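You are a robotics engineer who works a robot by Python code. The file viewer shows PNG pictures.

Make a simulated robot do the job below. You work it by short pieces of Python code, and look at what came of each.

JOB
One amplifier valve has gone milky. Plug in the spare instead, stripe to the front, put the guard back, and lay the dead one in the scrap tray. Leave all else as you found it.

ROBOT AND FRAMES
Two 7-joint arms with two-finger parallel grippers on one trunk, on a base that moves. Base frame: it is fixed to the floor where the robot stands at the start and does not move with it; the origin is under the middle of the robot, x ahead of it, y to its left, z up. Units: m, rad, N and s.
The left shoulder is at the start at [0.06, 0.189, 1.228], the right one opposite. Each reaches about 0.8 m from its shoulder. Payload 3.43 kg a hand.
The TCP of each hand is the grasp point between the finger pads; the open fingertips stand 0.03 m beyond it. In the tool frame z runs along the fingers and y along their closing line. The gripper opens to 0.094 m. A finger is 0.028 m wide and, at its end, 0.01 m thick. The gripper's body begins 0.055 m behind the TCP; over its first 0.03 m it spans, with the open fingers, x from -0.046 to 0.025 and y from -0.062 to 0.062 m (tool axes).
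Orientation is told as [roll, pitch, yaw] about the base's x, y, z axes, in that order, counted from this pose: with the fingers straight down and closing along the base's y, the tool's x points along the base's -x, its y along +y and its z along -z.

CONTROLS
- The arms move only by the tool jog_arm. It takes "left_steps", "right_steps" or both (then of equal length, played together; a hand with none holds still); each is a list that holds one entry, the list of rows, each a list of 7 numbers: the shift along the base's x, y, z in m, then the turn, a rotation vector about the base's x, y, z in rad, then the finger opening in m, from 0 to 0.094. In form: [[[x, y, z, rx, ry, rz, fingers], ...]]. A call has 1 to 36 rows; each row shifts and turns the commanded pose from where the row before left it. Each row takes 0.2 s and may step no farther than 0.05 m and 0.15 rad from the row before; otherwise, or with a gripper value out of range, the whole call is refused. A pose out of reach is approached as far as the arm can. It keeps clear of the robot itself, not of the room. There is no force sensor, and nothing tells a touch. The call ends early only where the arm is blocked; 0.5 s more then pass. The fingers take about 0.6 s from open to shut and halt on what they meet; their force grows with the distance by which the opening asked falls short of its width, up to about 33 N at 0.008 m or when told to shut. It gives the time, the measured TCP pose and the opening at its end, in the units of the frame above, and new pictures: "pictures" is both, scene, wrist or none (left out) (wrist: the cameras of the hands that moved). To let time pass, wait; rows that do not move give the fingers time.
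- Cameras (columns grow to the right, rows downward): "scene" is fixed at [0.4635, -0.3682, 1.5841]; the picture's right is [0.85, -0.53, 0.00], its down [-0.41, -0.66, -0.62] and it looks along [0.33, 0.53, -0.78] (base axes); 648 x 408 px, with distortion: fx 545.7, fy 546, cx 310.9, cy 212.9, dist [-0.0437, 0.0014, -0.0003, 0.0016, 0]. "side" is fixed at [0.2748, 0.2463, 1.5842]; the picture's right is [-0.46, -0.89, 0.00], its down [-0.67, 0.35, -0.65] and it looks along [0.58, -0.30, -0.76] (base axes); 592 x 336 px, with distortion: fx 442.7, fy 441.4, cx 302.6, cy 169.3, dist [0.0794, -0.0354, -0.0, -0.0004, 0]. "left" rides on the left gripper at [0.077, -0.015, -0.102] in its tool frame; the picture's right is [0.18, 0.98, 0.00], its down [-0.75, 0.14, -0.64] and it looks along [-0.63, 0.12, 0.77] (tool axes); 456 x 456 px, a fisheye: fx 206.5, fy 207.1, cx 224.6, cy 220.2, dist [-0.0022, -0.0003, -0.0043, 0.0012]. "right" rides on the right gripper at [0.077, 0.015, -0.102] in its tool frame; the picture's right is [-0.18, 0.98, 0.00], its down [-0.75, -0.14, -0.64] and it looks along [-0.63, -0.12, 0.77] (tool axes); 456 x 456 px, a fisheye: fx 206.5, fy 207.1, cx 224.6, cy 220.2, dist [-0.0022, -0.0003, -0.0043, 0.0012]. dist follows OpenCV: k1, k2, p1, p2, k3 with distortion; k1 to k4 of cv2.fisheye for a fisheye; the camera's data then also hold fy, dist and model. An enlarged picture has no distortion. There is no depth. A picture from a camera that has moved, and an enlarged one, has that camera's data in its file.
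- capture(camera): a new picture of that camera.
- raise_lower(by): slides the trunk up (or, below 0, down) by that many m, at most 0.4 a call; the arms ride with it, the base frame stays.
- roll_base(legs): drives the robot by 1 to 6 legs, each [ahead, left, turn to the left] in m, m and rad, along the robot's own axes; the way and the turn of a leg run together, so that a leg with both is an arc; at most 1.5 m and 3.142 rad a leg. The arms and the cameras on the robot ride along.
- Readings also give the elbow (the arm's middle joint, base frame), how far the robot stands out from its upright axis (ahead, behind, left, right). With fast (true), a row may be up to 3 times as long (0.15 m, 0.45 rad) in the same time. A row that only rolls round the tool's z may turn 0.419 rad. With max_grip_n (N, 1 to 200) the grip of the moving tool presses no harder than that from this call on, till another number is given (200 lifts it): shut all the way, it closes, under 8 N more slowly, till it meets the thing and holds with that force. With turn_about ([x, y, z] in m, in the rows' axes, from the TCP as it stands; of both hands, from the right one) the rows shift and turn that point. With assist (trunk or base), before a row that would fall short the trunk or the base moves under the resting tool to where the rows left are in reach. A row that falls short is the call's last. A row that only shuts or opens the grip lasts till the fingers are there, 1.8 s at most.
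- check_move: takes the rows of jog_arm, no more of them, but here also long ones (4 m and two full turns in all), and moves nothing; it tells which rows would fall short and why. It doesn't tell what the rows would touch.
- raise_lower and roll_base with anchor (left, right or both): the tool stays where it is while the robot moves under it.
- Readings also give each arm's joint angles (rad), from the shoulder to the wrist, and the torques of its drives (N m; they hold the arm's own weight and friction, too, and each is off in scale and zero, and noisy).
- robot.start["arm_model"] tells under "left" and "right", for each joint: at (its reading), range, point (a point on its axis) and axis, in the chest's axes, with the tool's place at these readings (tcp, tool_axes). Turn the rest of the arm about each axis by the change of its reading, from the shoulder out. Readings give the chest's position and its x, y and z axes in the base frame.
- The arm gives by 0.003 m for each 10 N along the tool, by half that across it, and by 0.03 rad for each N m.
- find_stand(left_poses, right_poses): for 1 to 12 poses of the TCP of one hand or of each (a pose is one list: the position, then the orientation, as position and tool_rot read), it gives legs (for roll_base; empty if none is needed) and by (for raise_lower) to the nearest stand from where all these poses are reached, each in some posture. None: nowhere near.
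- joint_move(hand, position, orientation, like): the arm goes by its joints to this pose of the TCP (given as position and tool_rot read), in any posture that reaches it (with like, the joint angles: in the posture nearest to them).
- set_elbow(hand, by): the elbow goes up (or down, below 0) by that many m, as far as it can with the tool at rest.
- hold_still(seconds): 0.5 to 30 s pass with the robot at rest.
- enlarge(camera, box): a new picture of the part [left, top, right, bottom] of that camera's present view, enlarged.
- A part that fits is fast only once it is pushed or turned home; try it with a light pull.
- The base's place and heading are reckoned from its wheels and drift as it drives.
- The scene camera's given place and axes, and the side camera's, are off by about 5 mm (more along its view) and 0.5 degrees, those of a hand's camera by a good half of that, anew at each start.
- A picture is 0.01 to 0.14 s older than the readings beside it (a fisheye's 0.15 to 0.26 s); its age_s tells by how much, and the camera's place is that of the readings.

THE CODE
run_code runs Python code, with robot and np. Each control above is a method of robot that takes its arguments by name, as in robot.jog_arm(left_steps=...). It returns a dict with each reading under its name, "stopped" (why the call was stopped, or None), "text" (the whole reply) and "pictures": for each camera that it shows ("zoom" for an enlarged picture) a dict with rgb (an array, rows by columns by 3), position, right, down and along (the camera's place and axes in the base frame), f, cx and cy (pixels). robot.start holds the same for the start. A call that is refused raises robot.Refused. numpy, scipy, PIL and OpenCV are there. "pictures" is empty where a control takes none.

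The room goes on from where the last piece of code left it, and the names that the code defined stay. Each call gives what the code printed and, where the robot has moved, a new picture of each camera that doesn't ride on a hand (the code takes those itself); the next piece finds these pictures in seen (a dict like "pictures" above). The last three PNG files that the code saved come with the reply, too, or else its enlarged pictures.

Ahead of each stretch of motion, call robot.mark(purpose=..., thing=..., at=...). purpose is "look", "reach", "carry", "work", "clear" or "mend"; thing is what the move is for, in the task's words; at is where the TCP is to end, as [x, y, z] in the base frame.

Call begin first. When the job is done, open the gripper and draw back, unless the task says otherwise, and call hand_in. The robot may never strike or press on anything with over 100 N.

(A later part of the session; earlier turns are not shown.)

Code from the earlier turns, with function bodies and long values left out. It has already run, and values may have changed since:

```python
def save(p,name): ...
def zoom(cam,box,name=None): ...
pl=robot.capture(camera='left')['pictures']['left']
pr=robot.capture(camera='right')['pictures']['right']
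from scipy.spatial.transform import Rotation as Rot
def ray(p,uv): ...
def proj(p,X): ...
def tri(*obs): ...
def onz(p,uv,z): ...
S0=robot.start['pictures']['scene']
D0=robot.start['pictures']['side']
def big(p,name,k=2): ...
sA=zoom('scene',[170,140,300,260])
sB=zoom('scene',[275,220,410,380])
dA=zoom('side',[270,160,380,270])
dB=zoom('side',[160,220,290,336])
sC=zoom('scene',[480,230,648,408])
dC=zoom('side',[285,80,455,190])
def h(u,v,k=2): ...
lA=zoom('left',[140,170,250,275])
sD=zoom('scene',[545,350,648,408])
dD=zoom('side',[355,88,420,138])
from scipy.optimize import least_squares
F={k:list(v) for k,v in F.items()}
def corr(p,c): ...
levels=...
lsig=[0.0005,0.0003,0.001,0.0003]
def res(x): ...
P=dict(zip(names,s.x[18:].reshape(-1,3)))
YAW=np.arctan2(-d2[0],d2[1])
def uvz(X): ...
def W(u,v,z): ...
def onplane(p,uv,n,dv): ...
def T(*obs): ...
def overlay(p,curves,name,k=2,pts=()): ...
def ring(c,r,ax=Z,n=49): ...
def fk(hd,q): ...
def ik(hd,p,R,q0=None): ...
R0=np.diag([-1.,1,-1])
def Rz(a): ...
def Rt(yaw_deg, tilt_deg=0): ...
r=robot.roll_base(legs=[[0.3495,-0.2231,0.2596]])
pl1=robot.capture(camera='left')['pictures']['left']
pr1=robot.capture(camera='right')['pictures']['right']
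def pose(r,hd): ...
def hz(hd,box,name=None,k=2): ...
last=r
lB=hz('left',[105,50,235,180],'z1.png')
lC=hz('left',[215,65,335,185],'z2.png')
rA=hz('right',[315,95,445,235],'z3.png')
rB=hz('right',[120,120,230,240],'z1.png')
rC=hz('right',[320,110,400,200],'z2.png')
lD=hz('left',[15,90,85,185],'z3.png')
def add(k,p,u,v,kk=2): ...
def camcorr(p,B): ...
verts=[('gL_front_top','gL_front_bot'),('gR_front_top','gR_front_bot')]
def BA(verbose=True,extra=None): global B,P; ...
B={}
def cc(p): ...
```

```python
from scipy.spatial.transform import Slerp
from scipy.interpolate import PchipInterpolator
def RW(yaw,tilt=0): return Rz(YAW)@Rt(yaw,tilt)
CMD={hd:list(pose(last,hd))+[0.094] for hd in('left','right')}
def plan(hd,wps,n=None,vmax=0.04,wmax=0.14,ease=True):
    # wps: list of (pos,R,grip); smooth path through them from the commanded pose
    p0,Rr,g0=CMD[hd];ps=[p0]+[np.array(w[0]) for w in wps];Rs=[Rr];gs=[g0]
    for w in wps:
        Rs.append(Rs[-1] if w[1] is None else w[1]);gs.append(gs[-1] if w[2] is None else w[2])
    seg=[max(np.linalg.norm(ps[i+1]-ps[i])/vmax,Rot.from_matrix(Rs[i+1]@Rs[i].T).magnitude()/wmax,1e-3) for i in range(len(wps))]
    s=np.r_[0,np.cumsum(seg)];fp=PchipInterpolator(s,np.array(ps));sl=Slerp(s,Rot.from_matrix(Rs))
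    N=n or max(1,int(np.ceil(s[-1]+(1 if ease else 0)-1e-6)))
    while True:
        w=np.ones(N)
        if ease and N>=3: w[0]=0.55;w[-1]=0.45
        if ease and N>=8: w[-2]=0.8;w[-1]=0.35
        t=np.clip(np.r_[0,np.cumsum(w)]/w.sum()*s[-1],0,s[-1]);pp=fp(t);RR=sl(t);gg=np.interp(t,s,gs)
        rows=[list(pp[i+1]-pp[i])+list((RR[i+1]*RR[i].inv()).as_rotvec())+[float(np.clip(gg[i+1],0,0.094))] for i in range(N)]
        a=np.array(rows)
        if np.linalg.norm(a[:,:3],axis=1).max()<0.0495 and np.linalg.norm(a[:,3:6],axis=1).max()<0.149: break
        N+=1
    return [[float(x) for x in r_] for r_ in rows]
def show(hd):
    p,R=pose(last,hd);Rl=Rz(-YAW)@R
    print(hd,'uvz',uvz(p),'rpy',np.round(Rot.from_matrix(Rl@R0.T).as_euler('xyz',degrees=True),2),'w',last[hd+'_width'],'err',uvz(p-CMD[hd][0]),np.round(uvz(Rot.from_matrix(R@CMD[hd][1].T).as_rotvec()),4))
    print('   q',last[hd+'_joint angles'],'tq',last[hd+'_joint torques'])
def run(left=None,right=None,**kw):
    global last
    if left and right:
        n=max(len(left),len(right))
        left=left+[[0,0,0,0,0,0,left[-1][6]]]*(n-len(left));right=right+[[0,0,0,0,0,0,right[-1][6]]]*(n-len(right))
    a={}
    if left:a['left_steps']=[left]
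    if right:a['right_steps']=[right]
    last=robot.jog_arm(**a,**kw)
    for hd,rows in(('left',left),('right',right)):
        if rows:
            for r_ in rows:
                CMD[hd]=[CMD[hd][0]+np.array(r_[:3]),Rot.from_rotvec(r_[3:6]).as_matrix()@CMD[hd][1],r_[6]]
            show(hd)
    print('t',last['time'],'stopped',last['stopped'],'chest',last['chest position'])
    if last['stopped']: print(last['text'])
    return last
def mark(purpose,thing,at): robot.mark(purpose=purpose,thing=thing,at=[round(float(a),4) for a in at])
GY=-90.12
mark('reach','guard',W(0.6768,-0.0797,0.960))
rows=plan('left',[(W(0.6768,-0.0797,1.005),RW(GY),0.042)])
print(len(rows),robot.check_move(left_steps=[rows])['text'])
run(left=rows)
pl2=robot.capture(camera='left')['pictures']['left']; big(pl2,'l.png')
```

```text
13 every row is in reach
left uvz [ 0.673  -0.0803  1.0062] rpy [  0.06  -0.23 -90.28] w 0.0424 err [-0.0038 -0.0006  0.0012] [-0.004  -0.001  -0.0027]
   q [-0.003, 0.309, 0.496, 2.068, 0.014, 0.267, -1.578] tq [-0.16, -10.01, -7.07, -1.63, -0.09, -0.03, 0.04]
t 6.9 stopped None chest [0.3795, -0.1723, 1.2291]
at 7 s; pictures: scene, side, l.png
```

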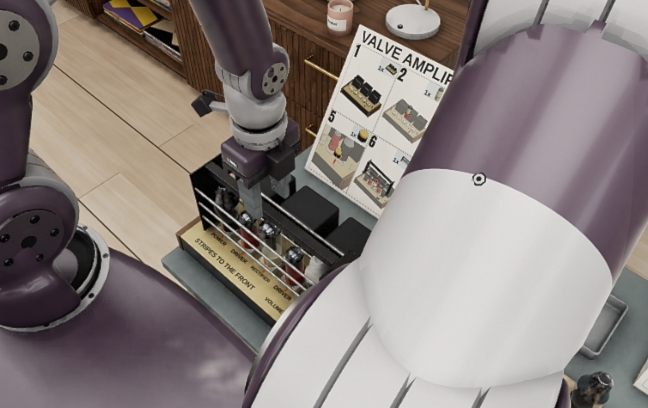

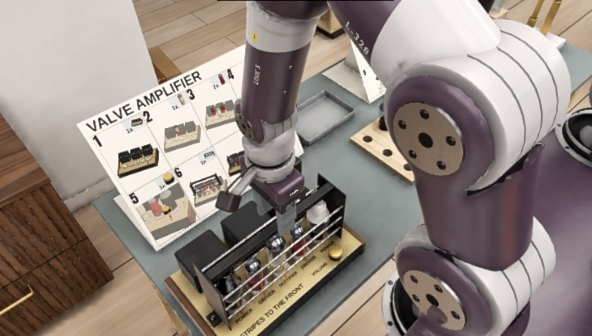

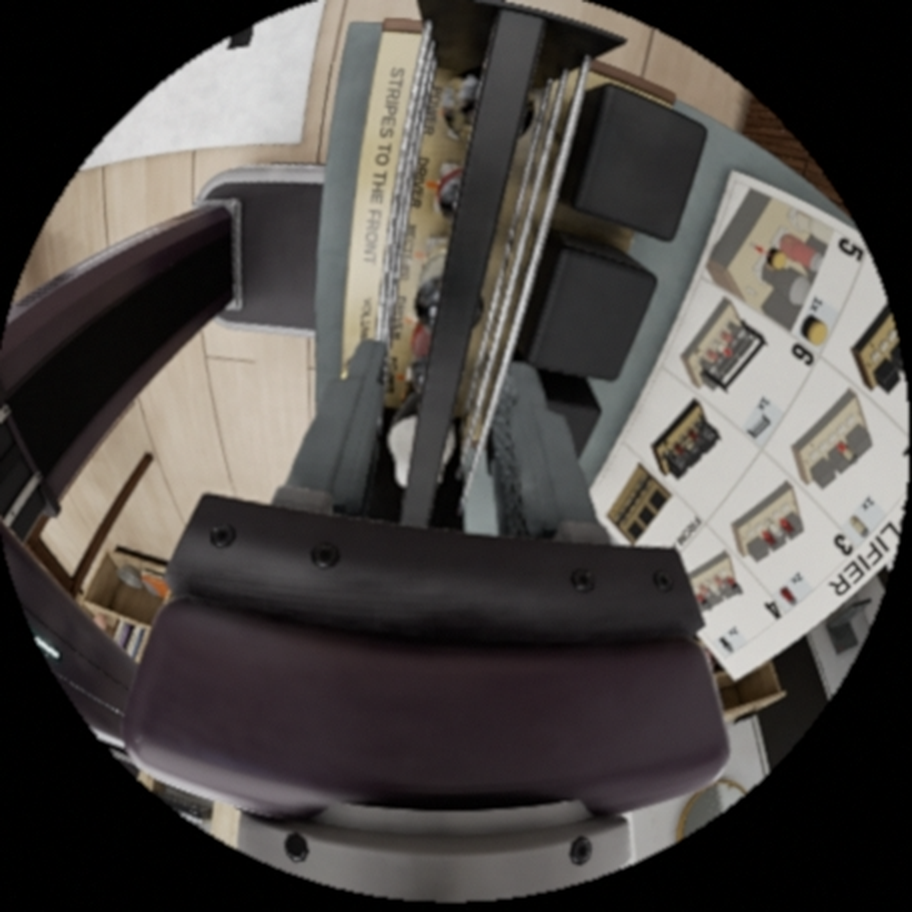

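```python
lE=hz('left',[155,110,295,270],'z1.png');lE['view']='L2'
lF=hz('left',[165,0,345,130],'z2.png');lF['view']='L2'
t,R=lE['tool'];print(R.T@(lE['position']-t),R.T@lE['right'],R.T@lE['along'])
c=cc(lE)
bar=[[W(0.6768+s*0.007,v,0.9575) for v in np.linspace(-0.21,0.05,20)] for s in(-1,1)]
tips=[t+R@np.array([x,s*0.0212,0.03]) for s in(-1,1) for x in(-0.005,0.005)]
overlay(c,bar,'z3.png',pts=tips)
```

```text
[ 0.0782 -0.014  -0.1024] [0.1835 0.983  0.0019] [-0.632   0.1164  0.7663]
at 7 s; pictures: z1.png, z2.png, z3.png
```

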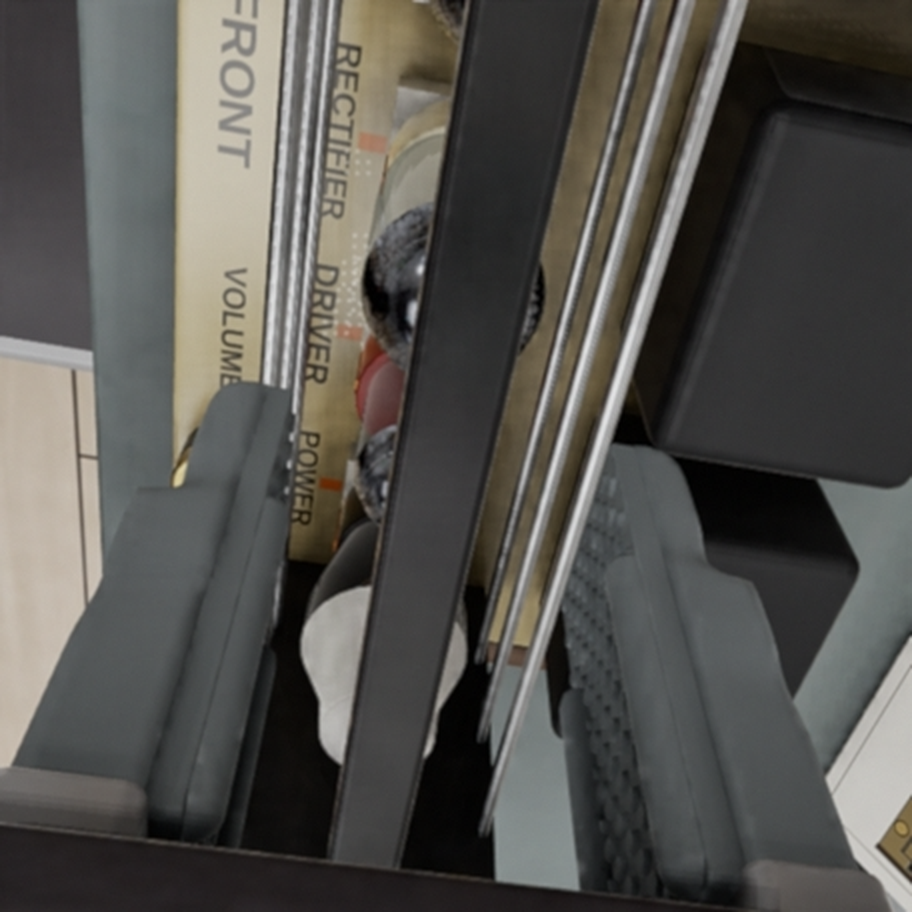

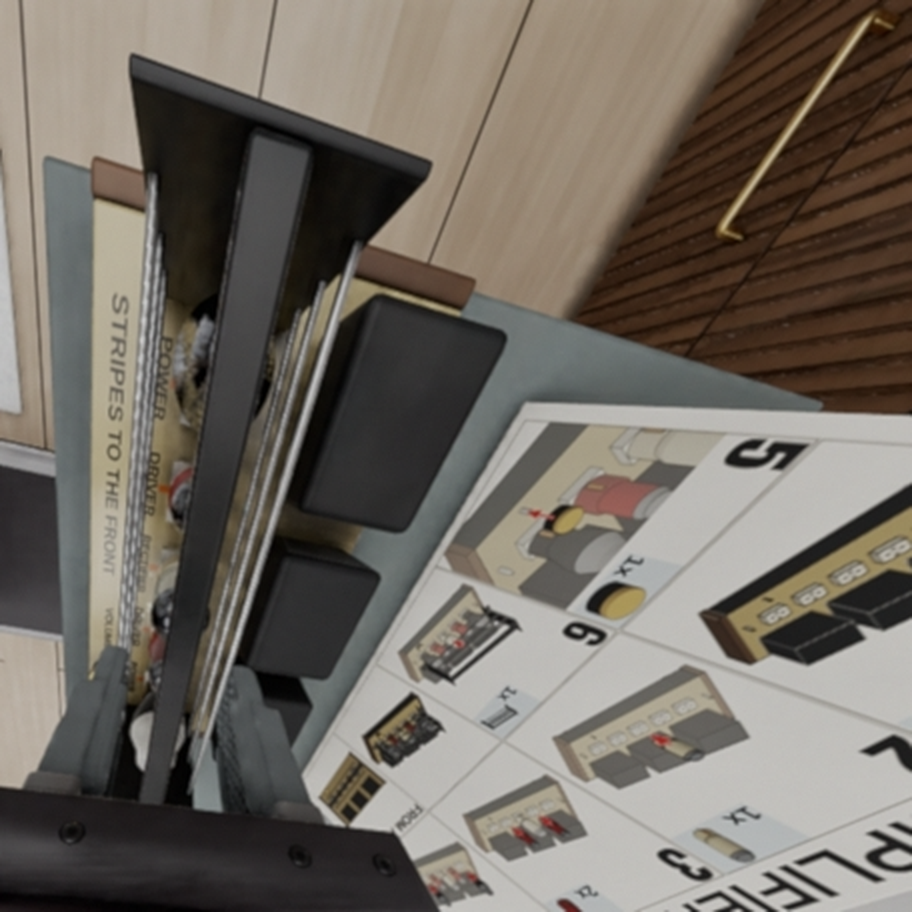

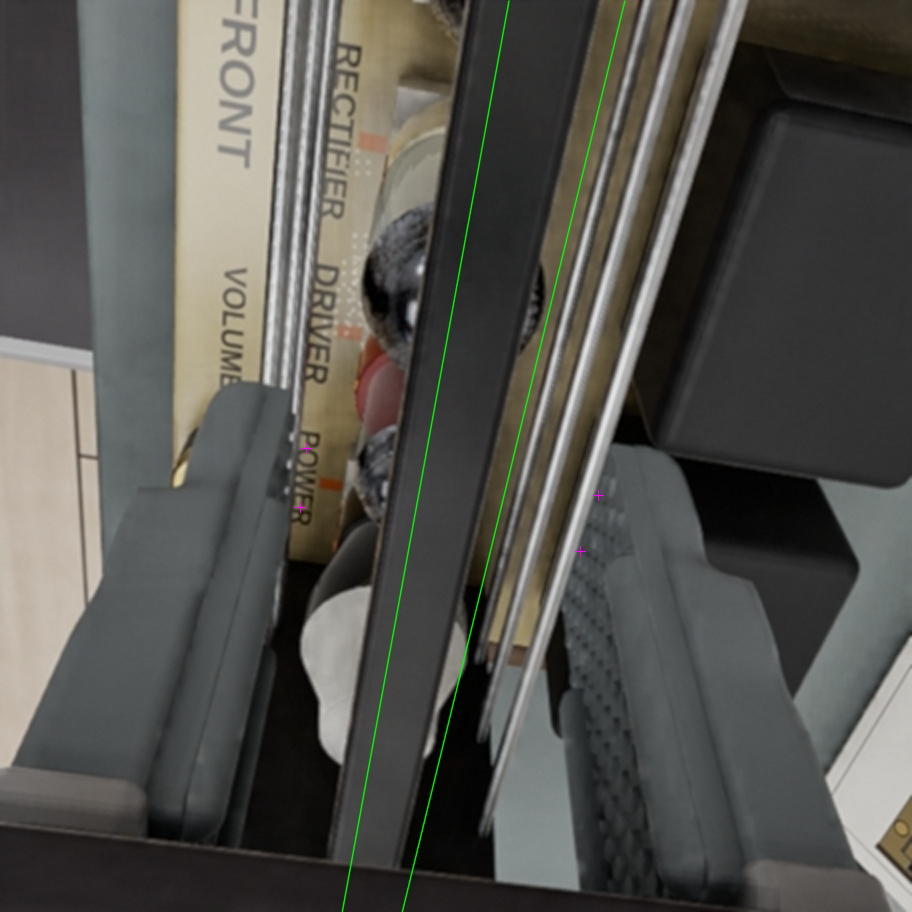

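```python
add('markRect',lE,373,143);add('markDR',lE,349,332);add('markPR',lE,331,485)
add('gL_front_top',lF,131,56);add('gL_back_top',lF,432,163);add('deckFL',lF,94,199);add('deckBL',lF,463,309);add('markDL',lF,165,490)
FING=[(lE,h(291,390),h(609,446))]
def extra(Bx,X):
    out=[]
    for p,a,b in FING:
        c=camcorr(p,Bx);t,R=p['tool']
        A=onplane(c,a,R[:,2],(t+R[:,2]*0.03)@R[:,2]);Bq=onplane(c,b,R[:,2],(t+R[:,2]*0.03)@R[:,2])
        out.append((R.T@((A+Bq)/2-t))[1]/0.0005)
    return out
BA(extra=extra)
c=cc(lE);t,R=lE['tool']
for a in FING[0][1:]: print('tip',R.T@(onplane(c,a,R[:,2],(t+R[:,2]*0.03)@R[:,2])-t))
G=np.mean([P[k] for k in('gL_front_top','gL_back_top','gR_front_top','gR_back_top')],0);print('guard centre',uvz(G),'deck',uvz(P['markPR']))
for a,b in(((464,0),(596,0)),((399,450),(488,450)),((333,850),(402,865))):
    A,Bq=uvz(onz(c,h(*a),G[2])),uvz(onz(c,h(*b),G[2]));print((A+Bq)/2,Bq[0]-A[0])
```

```text
resid gR_back_top right R1 [ 2.5667 -0.7415]
cost 34.29118334475746 sd [0.0007 0.0009 0.0018]
scene [ 0.0025  0.0042 -0.0049  0.0037  0.0066  0.0056]
side [ 0.0047  0.0033  0.0017  0.0014 -0.0019 -0.0014]
left [ 0.0038 -0.0027  0.0008  0.0052 -0.0037 -0.0009]
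right [ 0.0011  0.0014 -0.0014 -0.0002 -0.0015 -0.0032]
drift [-0.0006  0.0014  0.      0.      0.     -0.0017]
L0 [-0.0001 -0.0001 -0.      0.0001  0.0001 -0.0004]
L1 [-0.0006  0.0002  0.0006 -0.0003  0.0001  0.0008]
L2 [ 0.     -0.0005 -0.0007  0.0001  0.0003 -0.0006]
R1 [-0.      0.0001  0.0001 -0.0003 -0.0001  0.0001]
yaw deck 15.11275848044261 guard 15.096657464602622
tip [ 0.014  -0.0214  0.03  ]
tip [0.0137 0.0227 0.03  ]
guard centre [ 0.6757 -0.0766  0.9577] deck [ 0.6534 -0.1808  0.8135]
[ 0.6747 -0.0194  0.9577] 0.01575302171497006
[ 0.6749 -0.0819  0.9577] 0.013934873431044936
[ 0.6757 -0.1853  0.9577] 0.015708168256591826
at 7 s; pictures: none, as the robot has not moved
```

```python
def sync(hd): CMD[hd][0],CMD[hd][1]=pose(last,hd)
sync('left')
rows=plan('left',[(W(0.6746,-0.0768,0.9595),RW(-90),0.030)],n=4)
run(left=rows)
lG=hz('left',[155,110,295,270],'z1.png');lG['view']='L3'
c=cc(lG);t,R=lG['tool']
overlay(c,[[W(0.675+s*0.007,v,0.9575) for v in np.linspace(-0.21,0.05,20)] for s in(-1,1)],'z1.png',pts=[t+R@np.array([0.014,s*0.016,0.03]) for s in(-1,1)])
```

```text
left uvz [ 0.6761 -0.0778  0.9588] rpy [ -0.17   0.11 -90.05] w 0.0304 err [ 0.0015 -0.001  -0.0007] [ 0.002   0.003  -0.0008]
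   q [0.0, 0.442, 0.562, 1.993, -0.009, 0.147, -1.553] tq [-0.63, -10.94, -7.13, -1.14, -0.13, 0.06, 0.04]
t 8.7 stopped None chest [0.3795, -0.1722, 1.2291]
at 9 s; pictures: scene, side, z1.png
```

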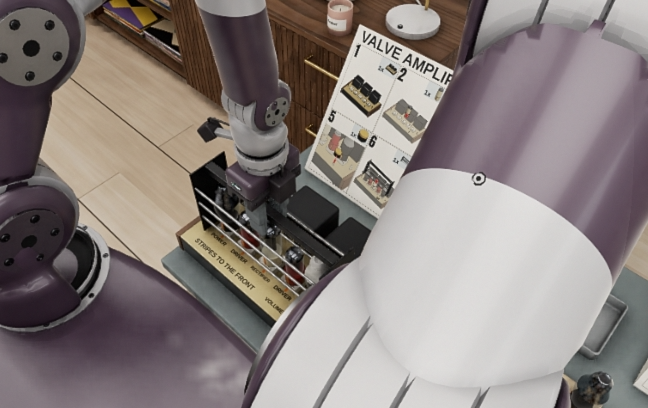

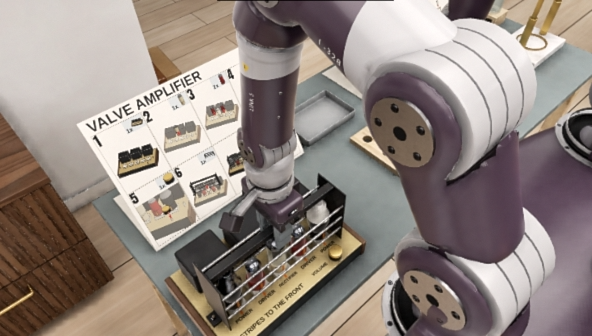

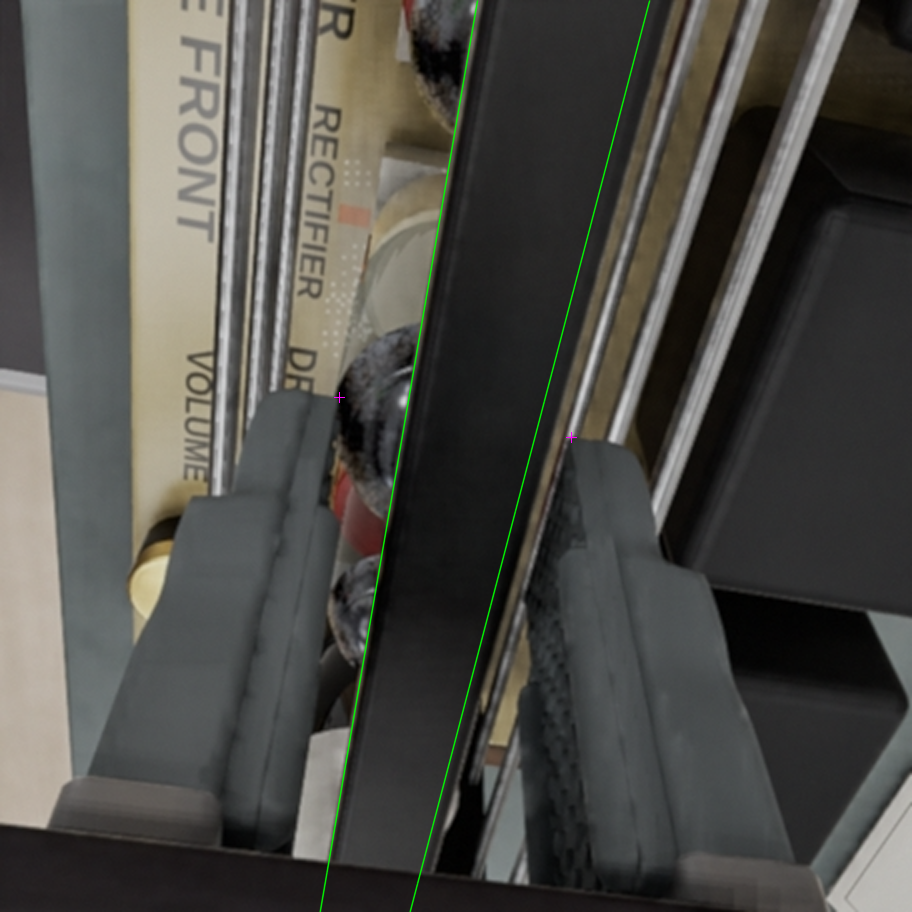

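```python
def intool(p):
    c=cc(p);t,R=p['tool'];q=dict(c);q['position']=R.T@(c['position']-t)
    for k in('right','down','along'): q[k]=R.T@c[k]
    return q
ct=intool(lG)
a,b=onz(ct,h(338,398),0.03),onz(ct,h(571,439),0.03);print(a,b,(a+b)/2)
for a,b in(((479,0),(668,0)),((409,420),(556,420)),((331,855),(437,870))):
    A,Bq=onz(ct,h(*a),0.002),onz(ct,h(*b),0.002);print((A+Bq)/2,Bq[1]-A[1])
```

```text
[ 0.0138 -0.0162  0.03  ] [0.0136 0.0161 0.03  ] [ 0.0137 -0.      0.03  ]
[ 0.0675 -0.0002  0.002 ] 0.015457540776000825
[0.0284 0.0001 0.002 ] 0.015425594704738907
[-0.0471  0.0004  0.002 ] 0.016361770329055777
at 9 s; pictures: none, as the robot has not moved
```

```python
run(left=[[0,0,0,0,0,0,0.0]])
GRIP0=dict(read=pose(last,'left'),cmd=[CMD['left'][0].copy(),CMD['left'][1].copy()])
lH=hz('left',[155,110,295,270]);lH['view']='L4'
lH2=hz('left',[165,0,345,130]);lH2['view']='L4'
plH=robot.capture(camera='left')['pictures']['left']
dP0=zoom('side',[185,270,255,330],'z1.png')
mark('carry','guard',W(0.665,0.12,1.10))
run(left=[[0,0,dz,0,0,0,0.0] for dz in(0.003,0.006,0.009,0.012)])
dP1=zoom('side',[185,270,255,330],'z2.png')
dq=zoom('side',[170,170,380,336],'z3.png')
```

```text
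left uvz [ 0.6759 -0.0779  0.9589] rpy [ -0.17   0.11 -90.05] w 0.0203 err [ 0.0013 -0.0011 -0.0006] [ 0.002   0.003  -0.0008]
   q [0.0, 0.442, 0.562, 1.995, -0.009, 0.147, -1.555] tq [0.12, -11.39, -7.08, -0.63, -0.02, 0.09, -0.05]
t 9.2 stopped None chest [0.3798, -0.1723, 1.2291]
left uvz [ 0.6745 -0.0767  0.9897] rpy [ -0.17   0.11 -90.05] w 0.0201 err [-0.0001  0.0001  0.0002] [ 0.002   0.003  -0.0008]
   q [0.003, 0.356, 0.518, 2.039, -0.005, 0.23, -1.562] tq [0.04, -11.43, -8.02, -2.2, -0.06, -0.08, -0.01]
t 10.5 stopped None chest [0.3797, -0.1721, 1.2291]
at 11 s; pictures: scene, side, z1.png, z2.png, z3.png
```

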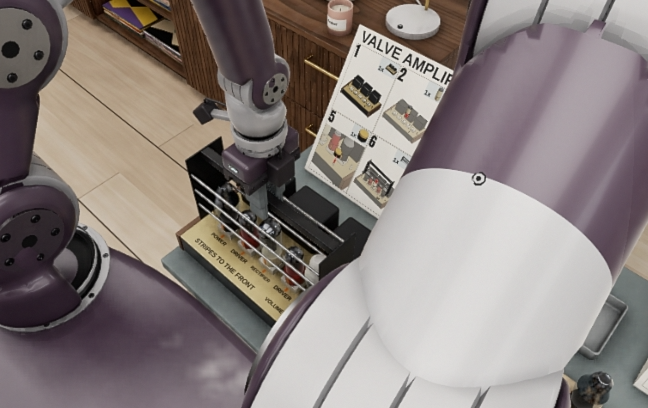

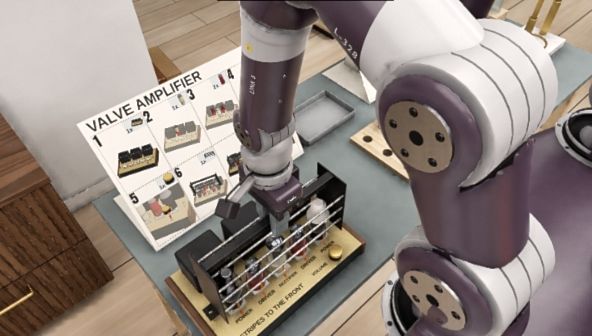

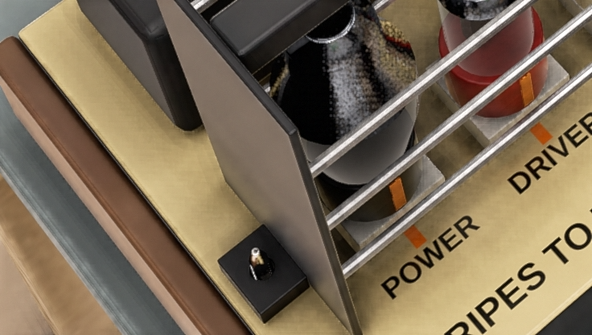

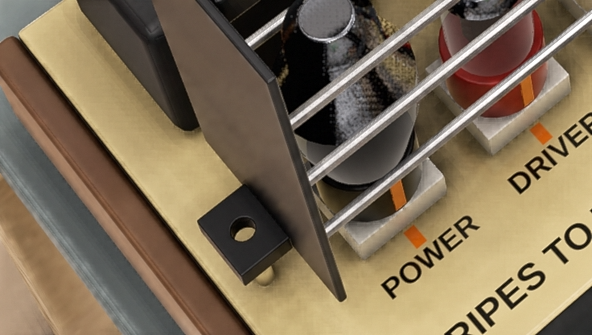

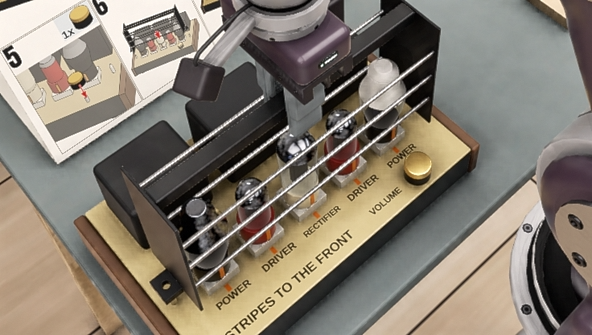

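```python
lI=hz('left',[155,110,295,270],'z2.png');lI['view']='L5';big(lH,'z1.png')
sq=zoom('scene',[225,175,305,265],'z3.png')
```

```text
at 11 s; pictures: z2.png, z1.png, z3.png
```

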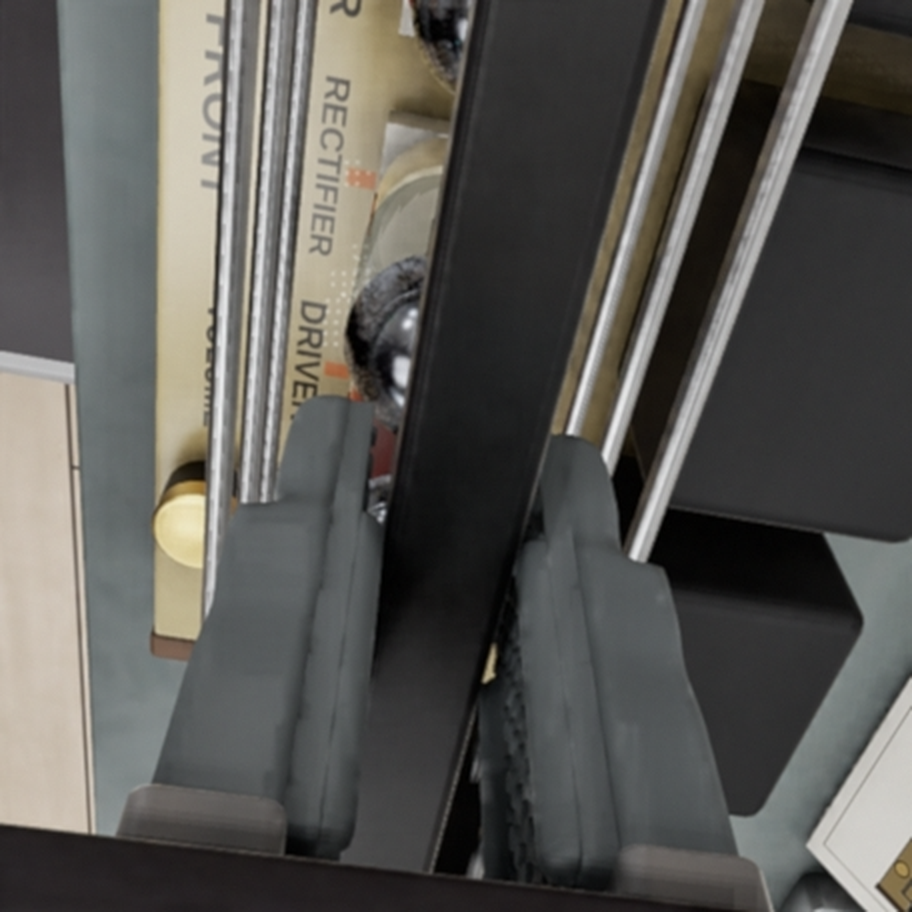

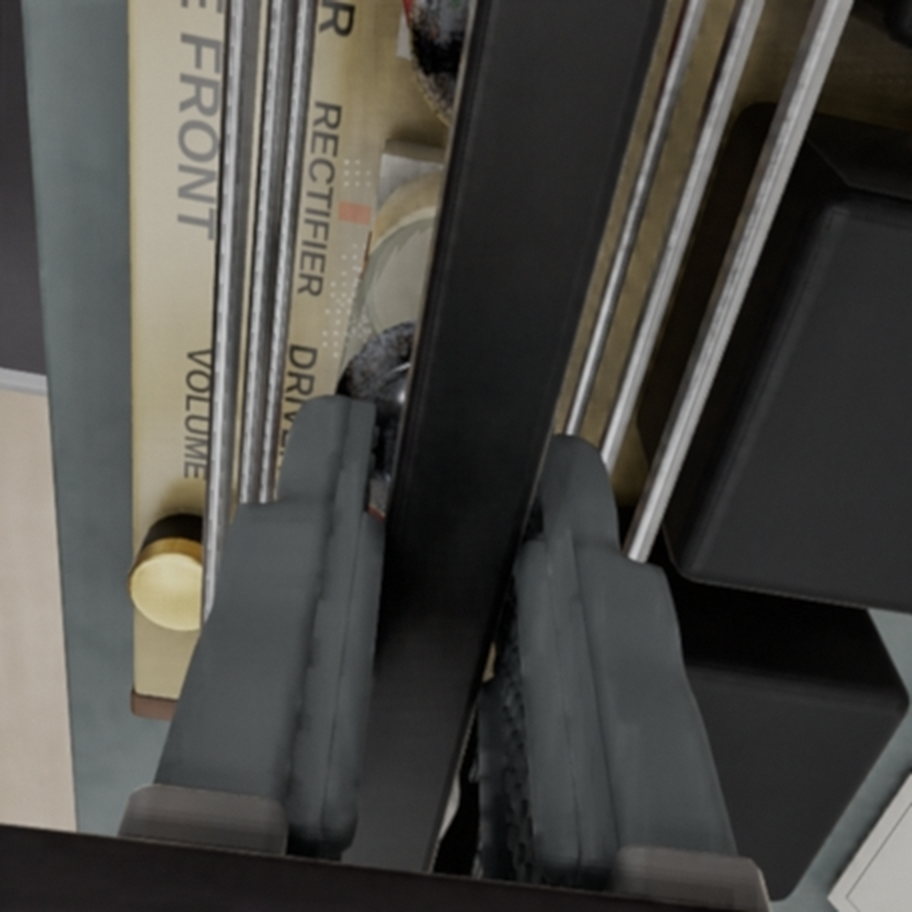

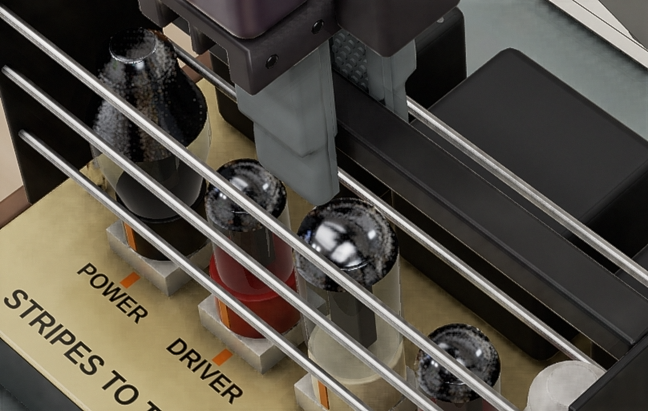

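```python
sync('right')
pL=CMD['left'][0];uL=uvz(pL)
rl=plan('left',[(W(uL[0],uL[1],1.06),None,None),(W(uL[0],uL[1]+0.004,1.097),None,None),(W(uL[0],uL[1]+0.04,1.108),None,None),(W(uL[0],0.12,1.108),None,None)],vmax=0.034)
rr_=plan('right',[(W(0.645,-0.40,1.01),RW(35),0.085),(W(0.672,-0.24,1.0),RW(78),0.068),(W(0.6755,-0.181,0.975),RW(90),0.064)],n=14)
a=uL+np.cumsum([uvz(np.array(x[:3])) for x in rl],0);b=uvz(CMD['right'][0])+np.cumsum([uvz(np.array(x[:3])) for x in rr_],0)
for i in range(len(b)): print(a[min(i,len(a)-1)],b[i],round(a[min(i,len(a)-1)][1]-0.16-b[i][1],3))
n=len(rr_);print(robot.check_move(left_steps=[rl+[[0,0,0,0,0,0,0.]]*(n-len(rl))],right_steps=[rr_])['text'])
```

```text
[ 0.6746 -0.0768  1.0087] [ 0.6331 -0.4202  1.0079] 0.183
[ 0.6746 -0.0768  1.0434] [ 0.6366 -0.4179  1.0089] 0.181
[ 0.6746 -0.0758  1.0804] [ 0.6399 -0.4131  1.0096] 0.177
[ 0.6746 -0.0621  1.1035] [ 0.6429 -0.4066  1.0099] 0.185
[ 0.6746 -0.0245  1.108 ] [ 0.6453 -0.3987  1.01  ] 0.214
[0.6746 0.0096 1.108 ] [ 0.6484 -0.3849  1.0097] 0.234
[0.6746 0.0441 1.108 ] [ 0.6524 -0.3637  1.0089] 0.248
[0.6746 0.0791 1.108 ] [ 0.6571 -0.3372  1.0077] 0.256
[0.6746 0.1075 1.108 ] [ 0.6621 -0.3075  1.0059] 0.255
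[0.6746 0.12   1.108 ] [ 0.6669 -0.2767  1.0036] 0.237
[0.6746 0.12   1.108 ] [ 0.6711 -0.2468  1.0008] 0.207
[0.6746 0.12   1.108 ] [ 0.674  -0.2175  0.9932] 0.178
[0.6746 0.12   1.108 ] [ 0.6751 -0.1923  0.9807] 0.152
[0.6746 0.12   1.108 ] [ 0.6755 -0.181   0.975 ] 0.141
every row is in reach
at 11 s; pictures: scene, side
```

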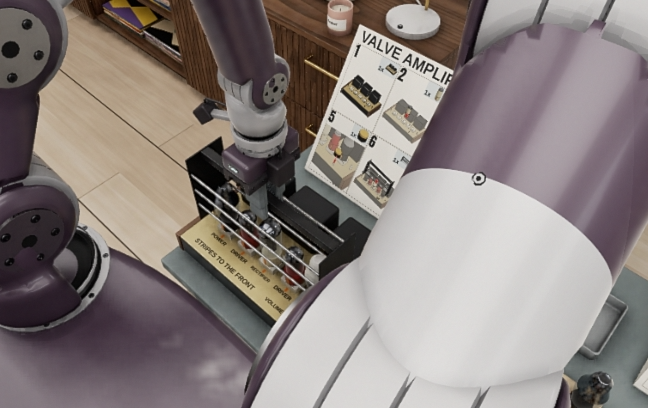

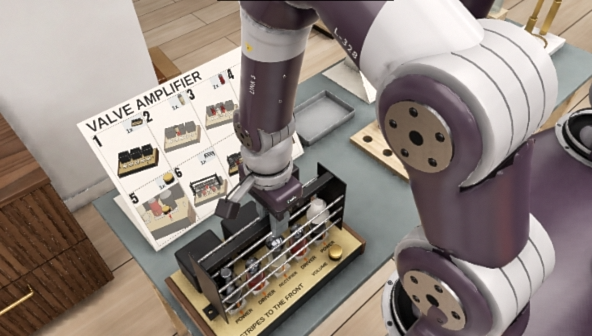

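```python
mark('carry','guard',W(uL[0],0.12,1.108))
run(left=rl)
dE=zoom('side',[295,188,355,246]);dE['cam']='side';big(dE,'z1.png')
dF=zoom('side',[195,190,365,320]);dF['cam']='side';big(dF,'z2.png')
sE=zoom('scene',[195,170,345,300]);sE['cam']='scene';big(sE,'z3.png')
```

```text
left uvz [0.6743 0.121  1.1067] rpy [ -0.17   0.   -90.05] w 0.0201 err [-0.0003  0.001  -0.0013] [ 0.      0.003  -0.0008]
   q [0.597, 0.258, 0.295, 1.89, -0.003, 0.698, -2.157] tq [0.06, -12.06, -9.16, -4.6, -0.11, -0.05, 0.02]
t 13.7 stopped None chest [0.3789, -0.1716, 1.2276]
at 14 s; pictures: scene, side, z1.png, z2.png, z3.png
```

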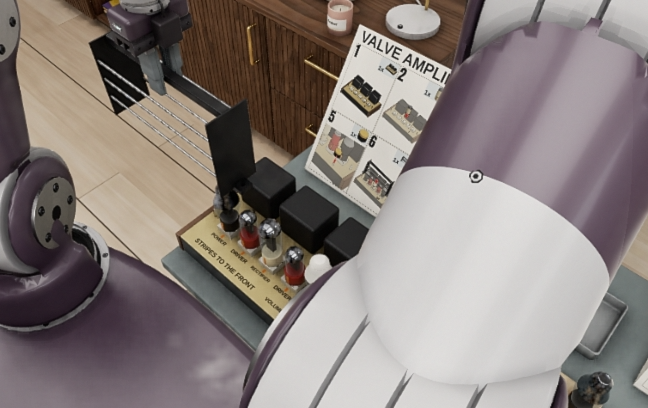

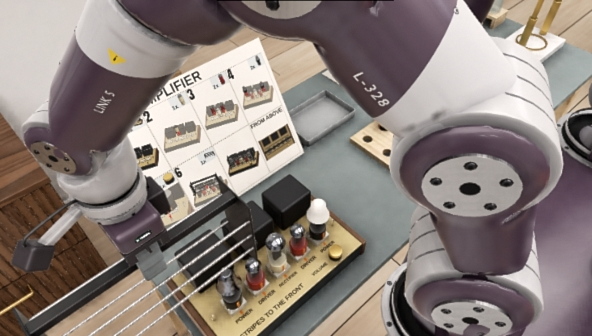

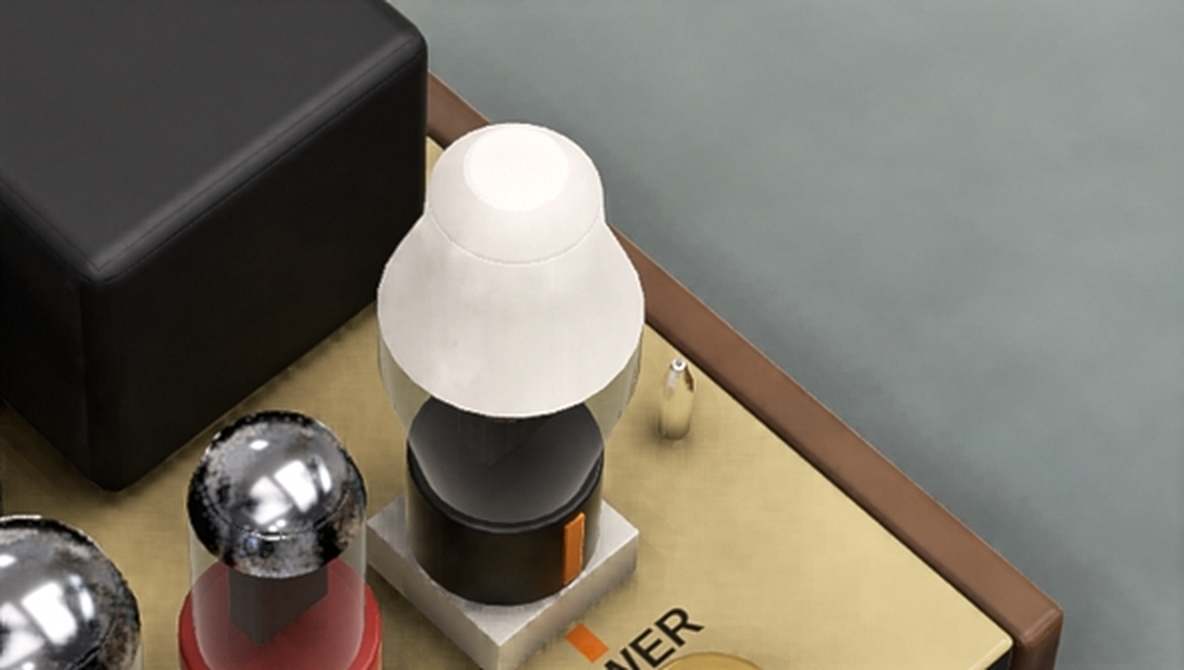

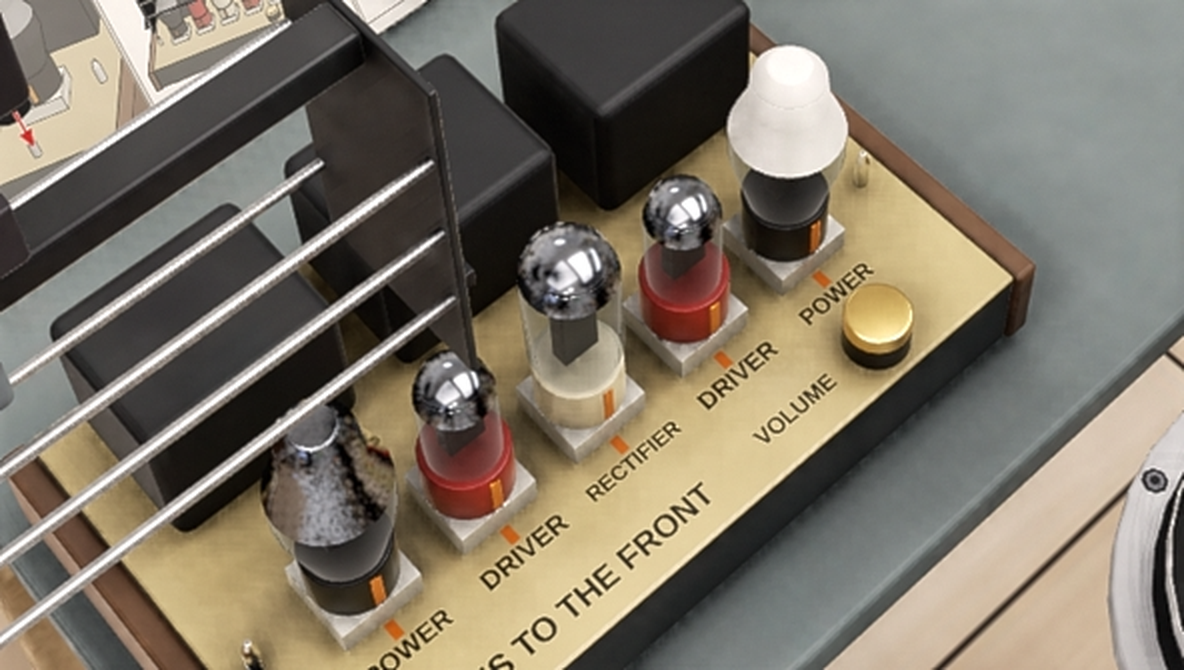

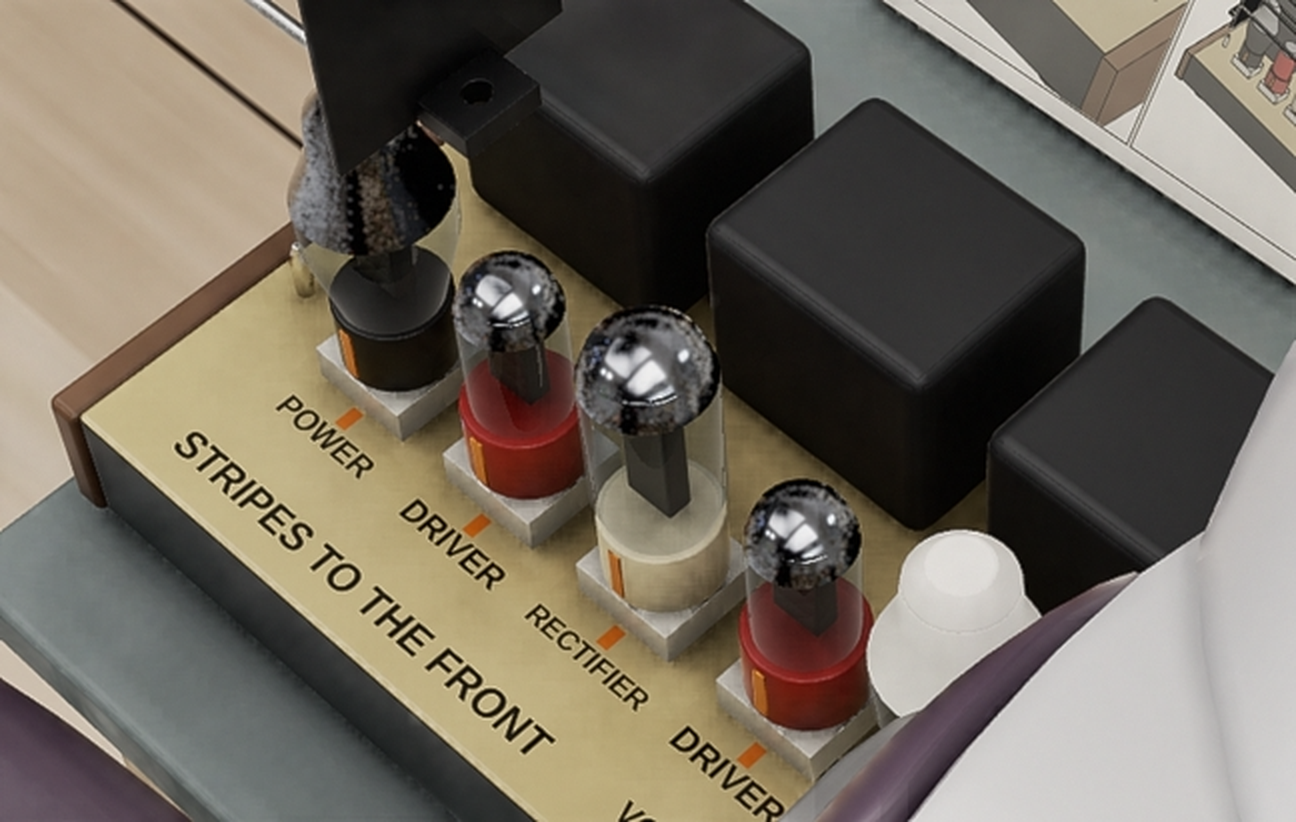

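```python
add('dead_top',dE,517,168);add('dead_top',sE,961,567)
add('pinR',dE,679,364);add('markPR',dE,586,643)
add('sock_fl',dE,501,646);add('sock_fr',dE,638,533);add('sock_bl',dE,368,522)
print(T(*F['dead_top']), T(*F['pinR']))
for zz in(0.823,0.825,0.8265):
    print([uvz(onz(cc(dE),F[k][0][1],zz)) for k in('sock_fl','sock_fr','sock_bl')])
print('sock bottom fr',uvz(onz(cc(dE),h(635,570),0.8135)))
dv=T(*F['dead_top'])[0]
prof=[(0,0.0166),(0.024,0.0166),(0.052,0.022),(0.067,0.0215),(0.088,0.014),(0.105,0.008)]
overlay(cc(dE),[ring(W(dv[0],dv[1],dv[2]-0.105+a),r) for a,r in prof],'z1.png')
```

```text
(array([ 0.6753, -0.181 ,  0.9299]), [0.0002, 0.0002]) (array([ 0.6751, -0.2236,  0.8339]), [0.0002, 0.0002, 0.0004])
[array([ 0.659, -0.165,  0.823]), array([ 0.6592, -0.1985,  0.823 ]), array([ 0.693 , -0.1653,  0.823 ])]
[array([ 0.6581, -0.1641,  0.825 ]), array([ 0.6584, -0.1976,  0.825 ]), array([ 0.692 , -0.1644,  0.825 ])]
[array([ 0.6575, -0.1635,  0.8265]), array([ 0.6577, -0.1968,  0.8265]), array([ 0.6913, -0.1637,  0.8265])]
sock bottom fr [ 0.6582 -0.1973  0.8135]
at 14 s; pictures: z1.png
```

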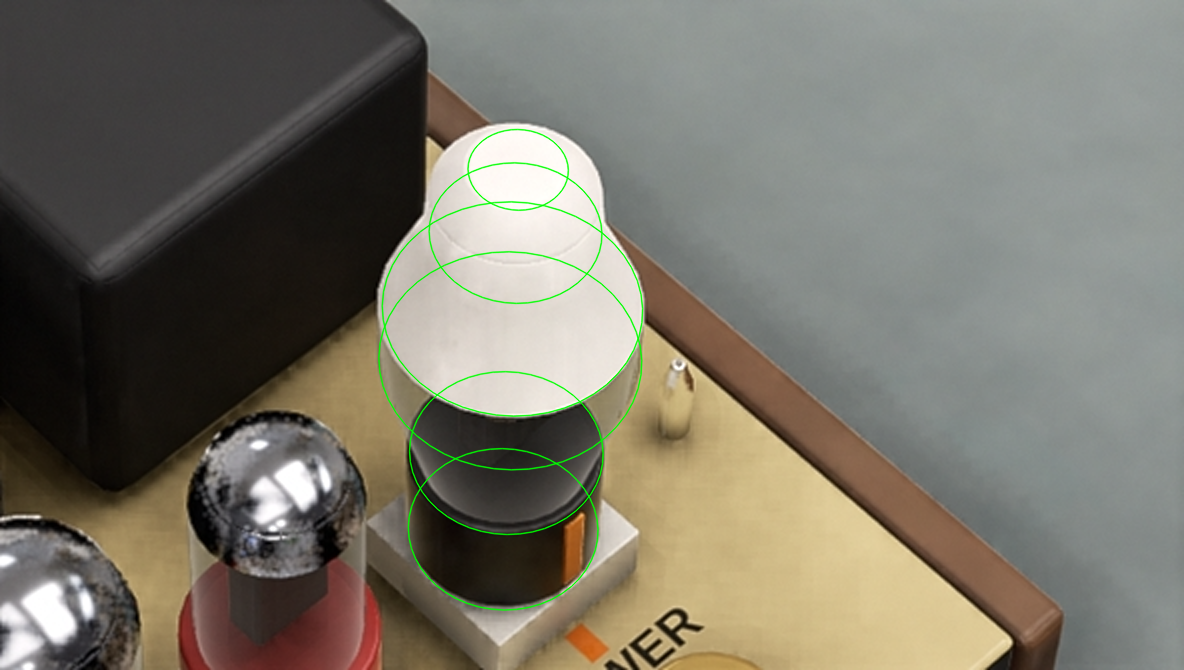

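```python
mark('reach','milky valve',W(0.6753,-0.181,0.8855))
rr_=plan('right',[(W(0.668,-0.26,1.0),RW(65),0.072),(W(0.6753,-0.181,0.975),RW(90),0.064)])
print(len(rr_))
run(right=rr_)
pr2=robot.capture(camera='right')['pictures']['right']; big(pr2,'z1.png')
rD=hz('right',[160,110,300,250],'z2.png');rD['view']='R2'
```

```text
12
right uvz [ 0.6729 -0.1818  0.9743] rpy [-0.06  0.17 89.86] w 0.064 err [-0.0024 -0.0008 -0.0007] [-0.003  -0.001  -0.0024]
   q [-0.752, 0.682, 0.298, 1.716, -0.002, 0.443, -0.824] tq [0.58, -13.52, -8.36, -2.18, -0.04, 0.05, 0.03]
t 17.2 stopped None chest [0.3777, -0.1696, 1.2266]
at 17 s; pictures: scene, side, z1.png, z2.png
```

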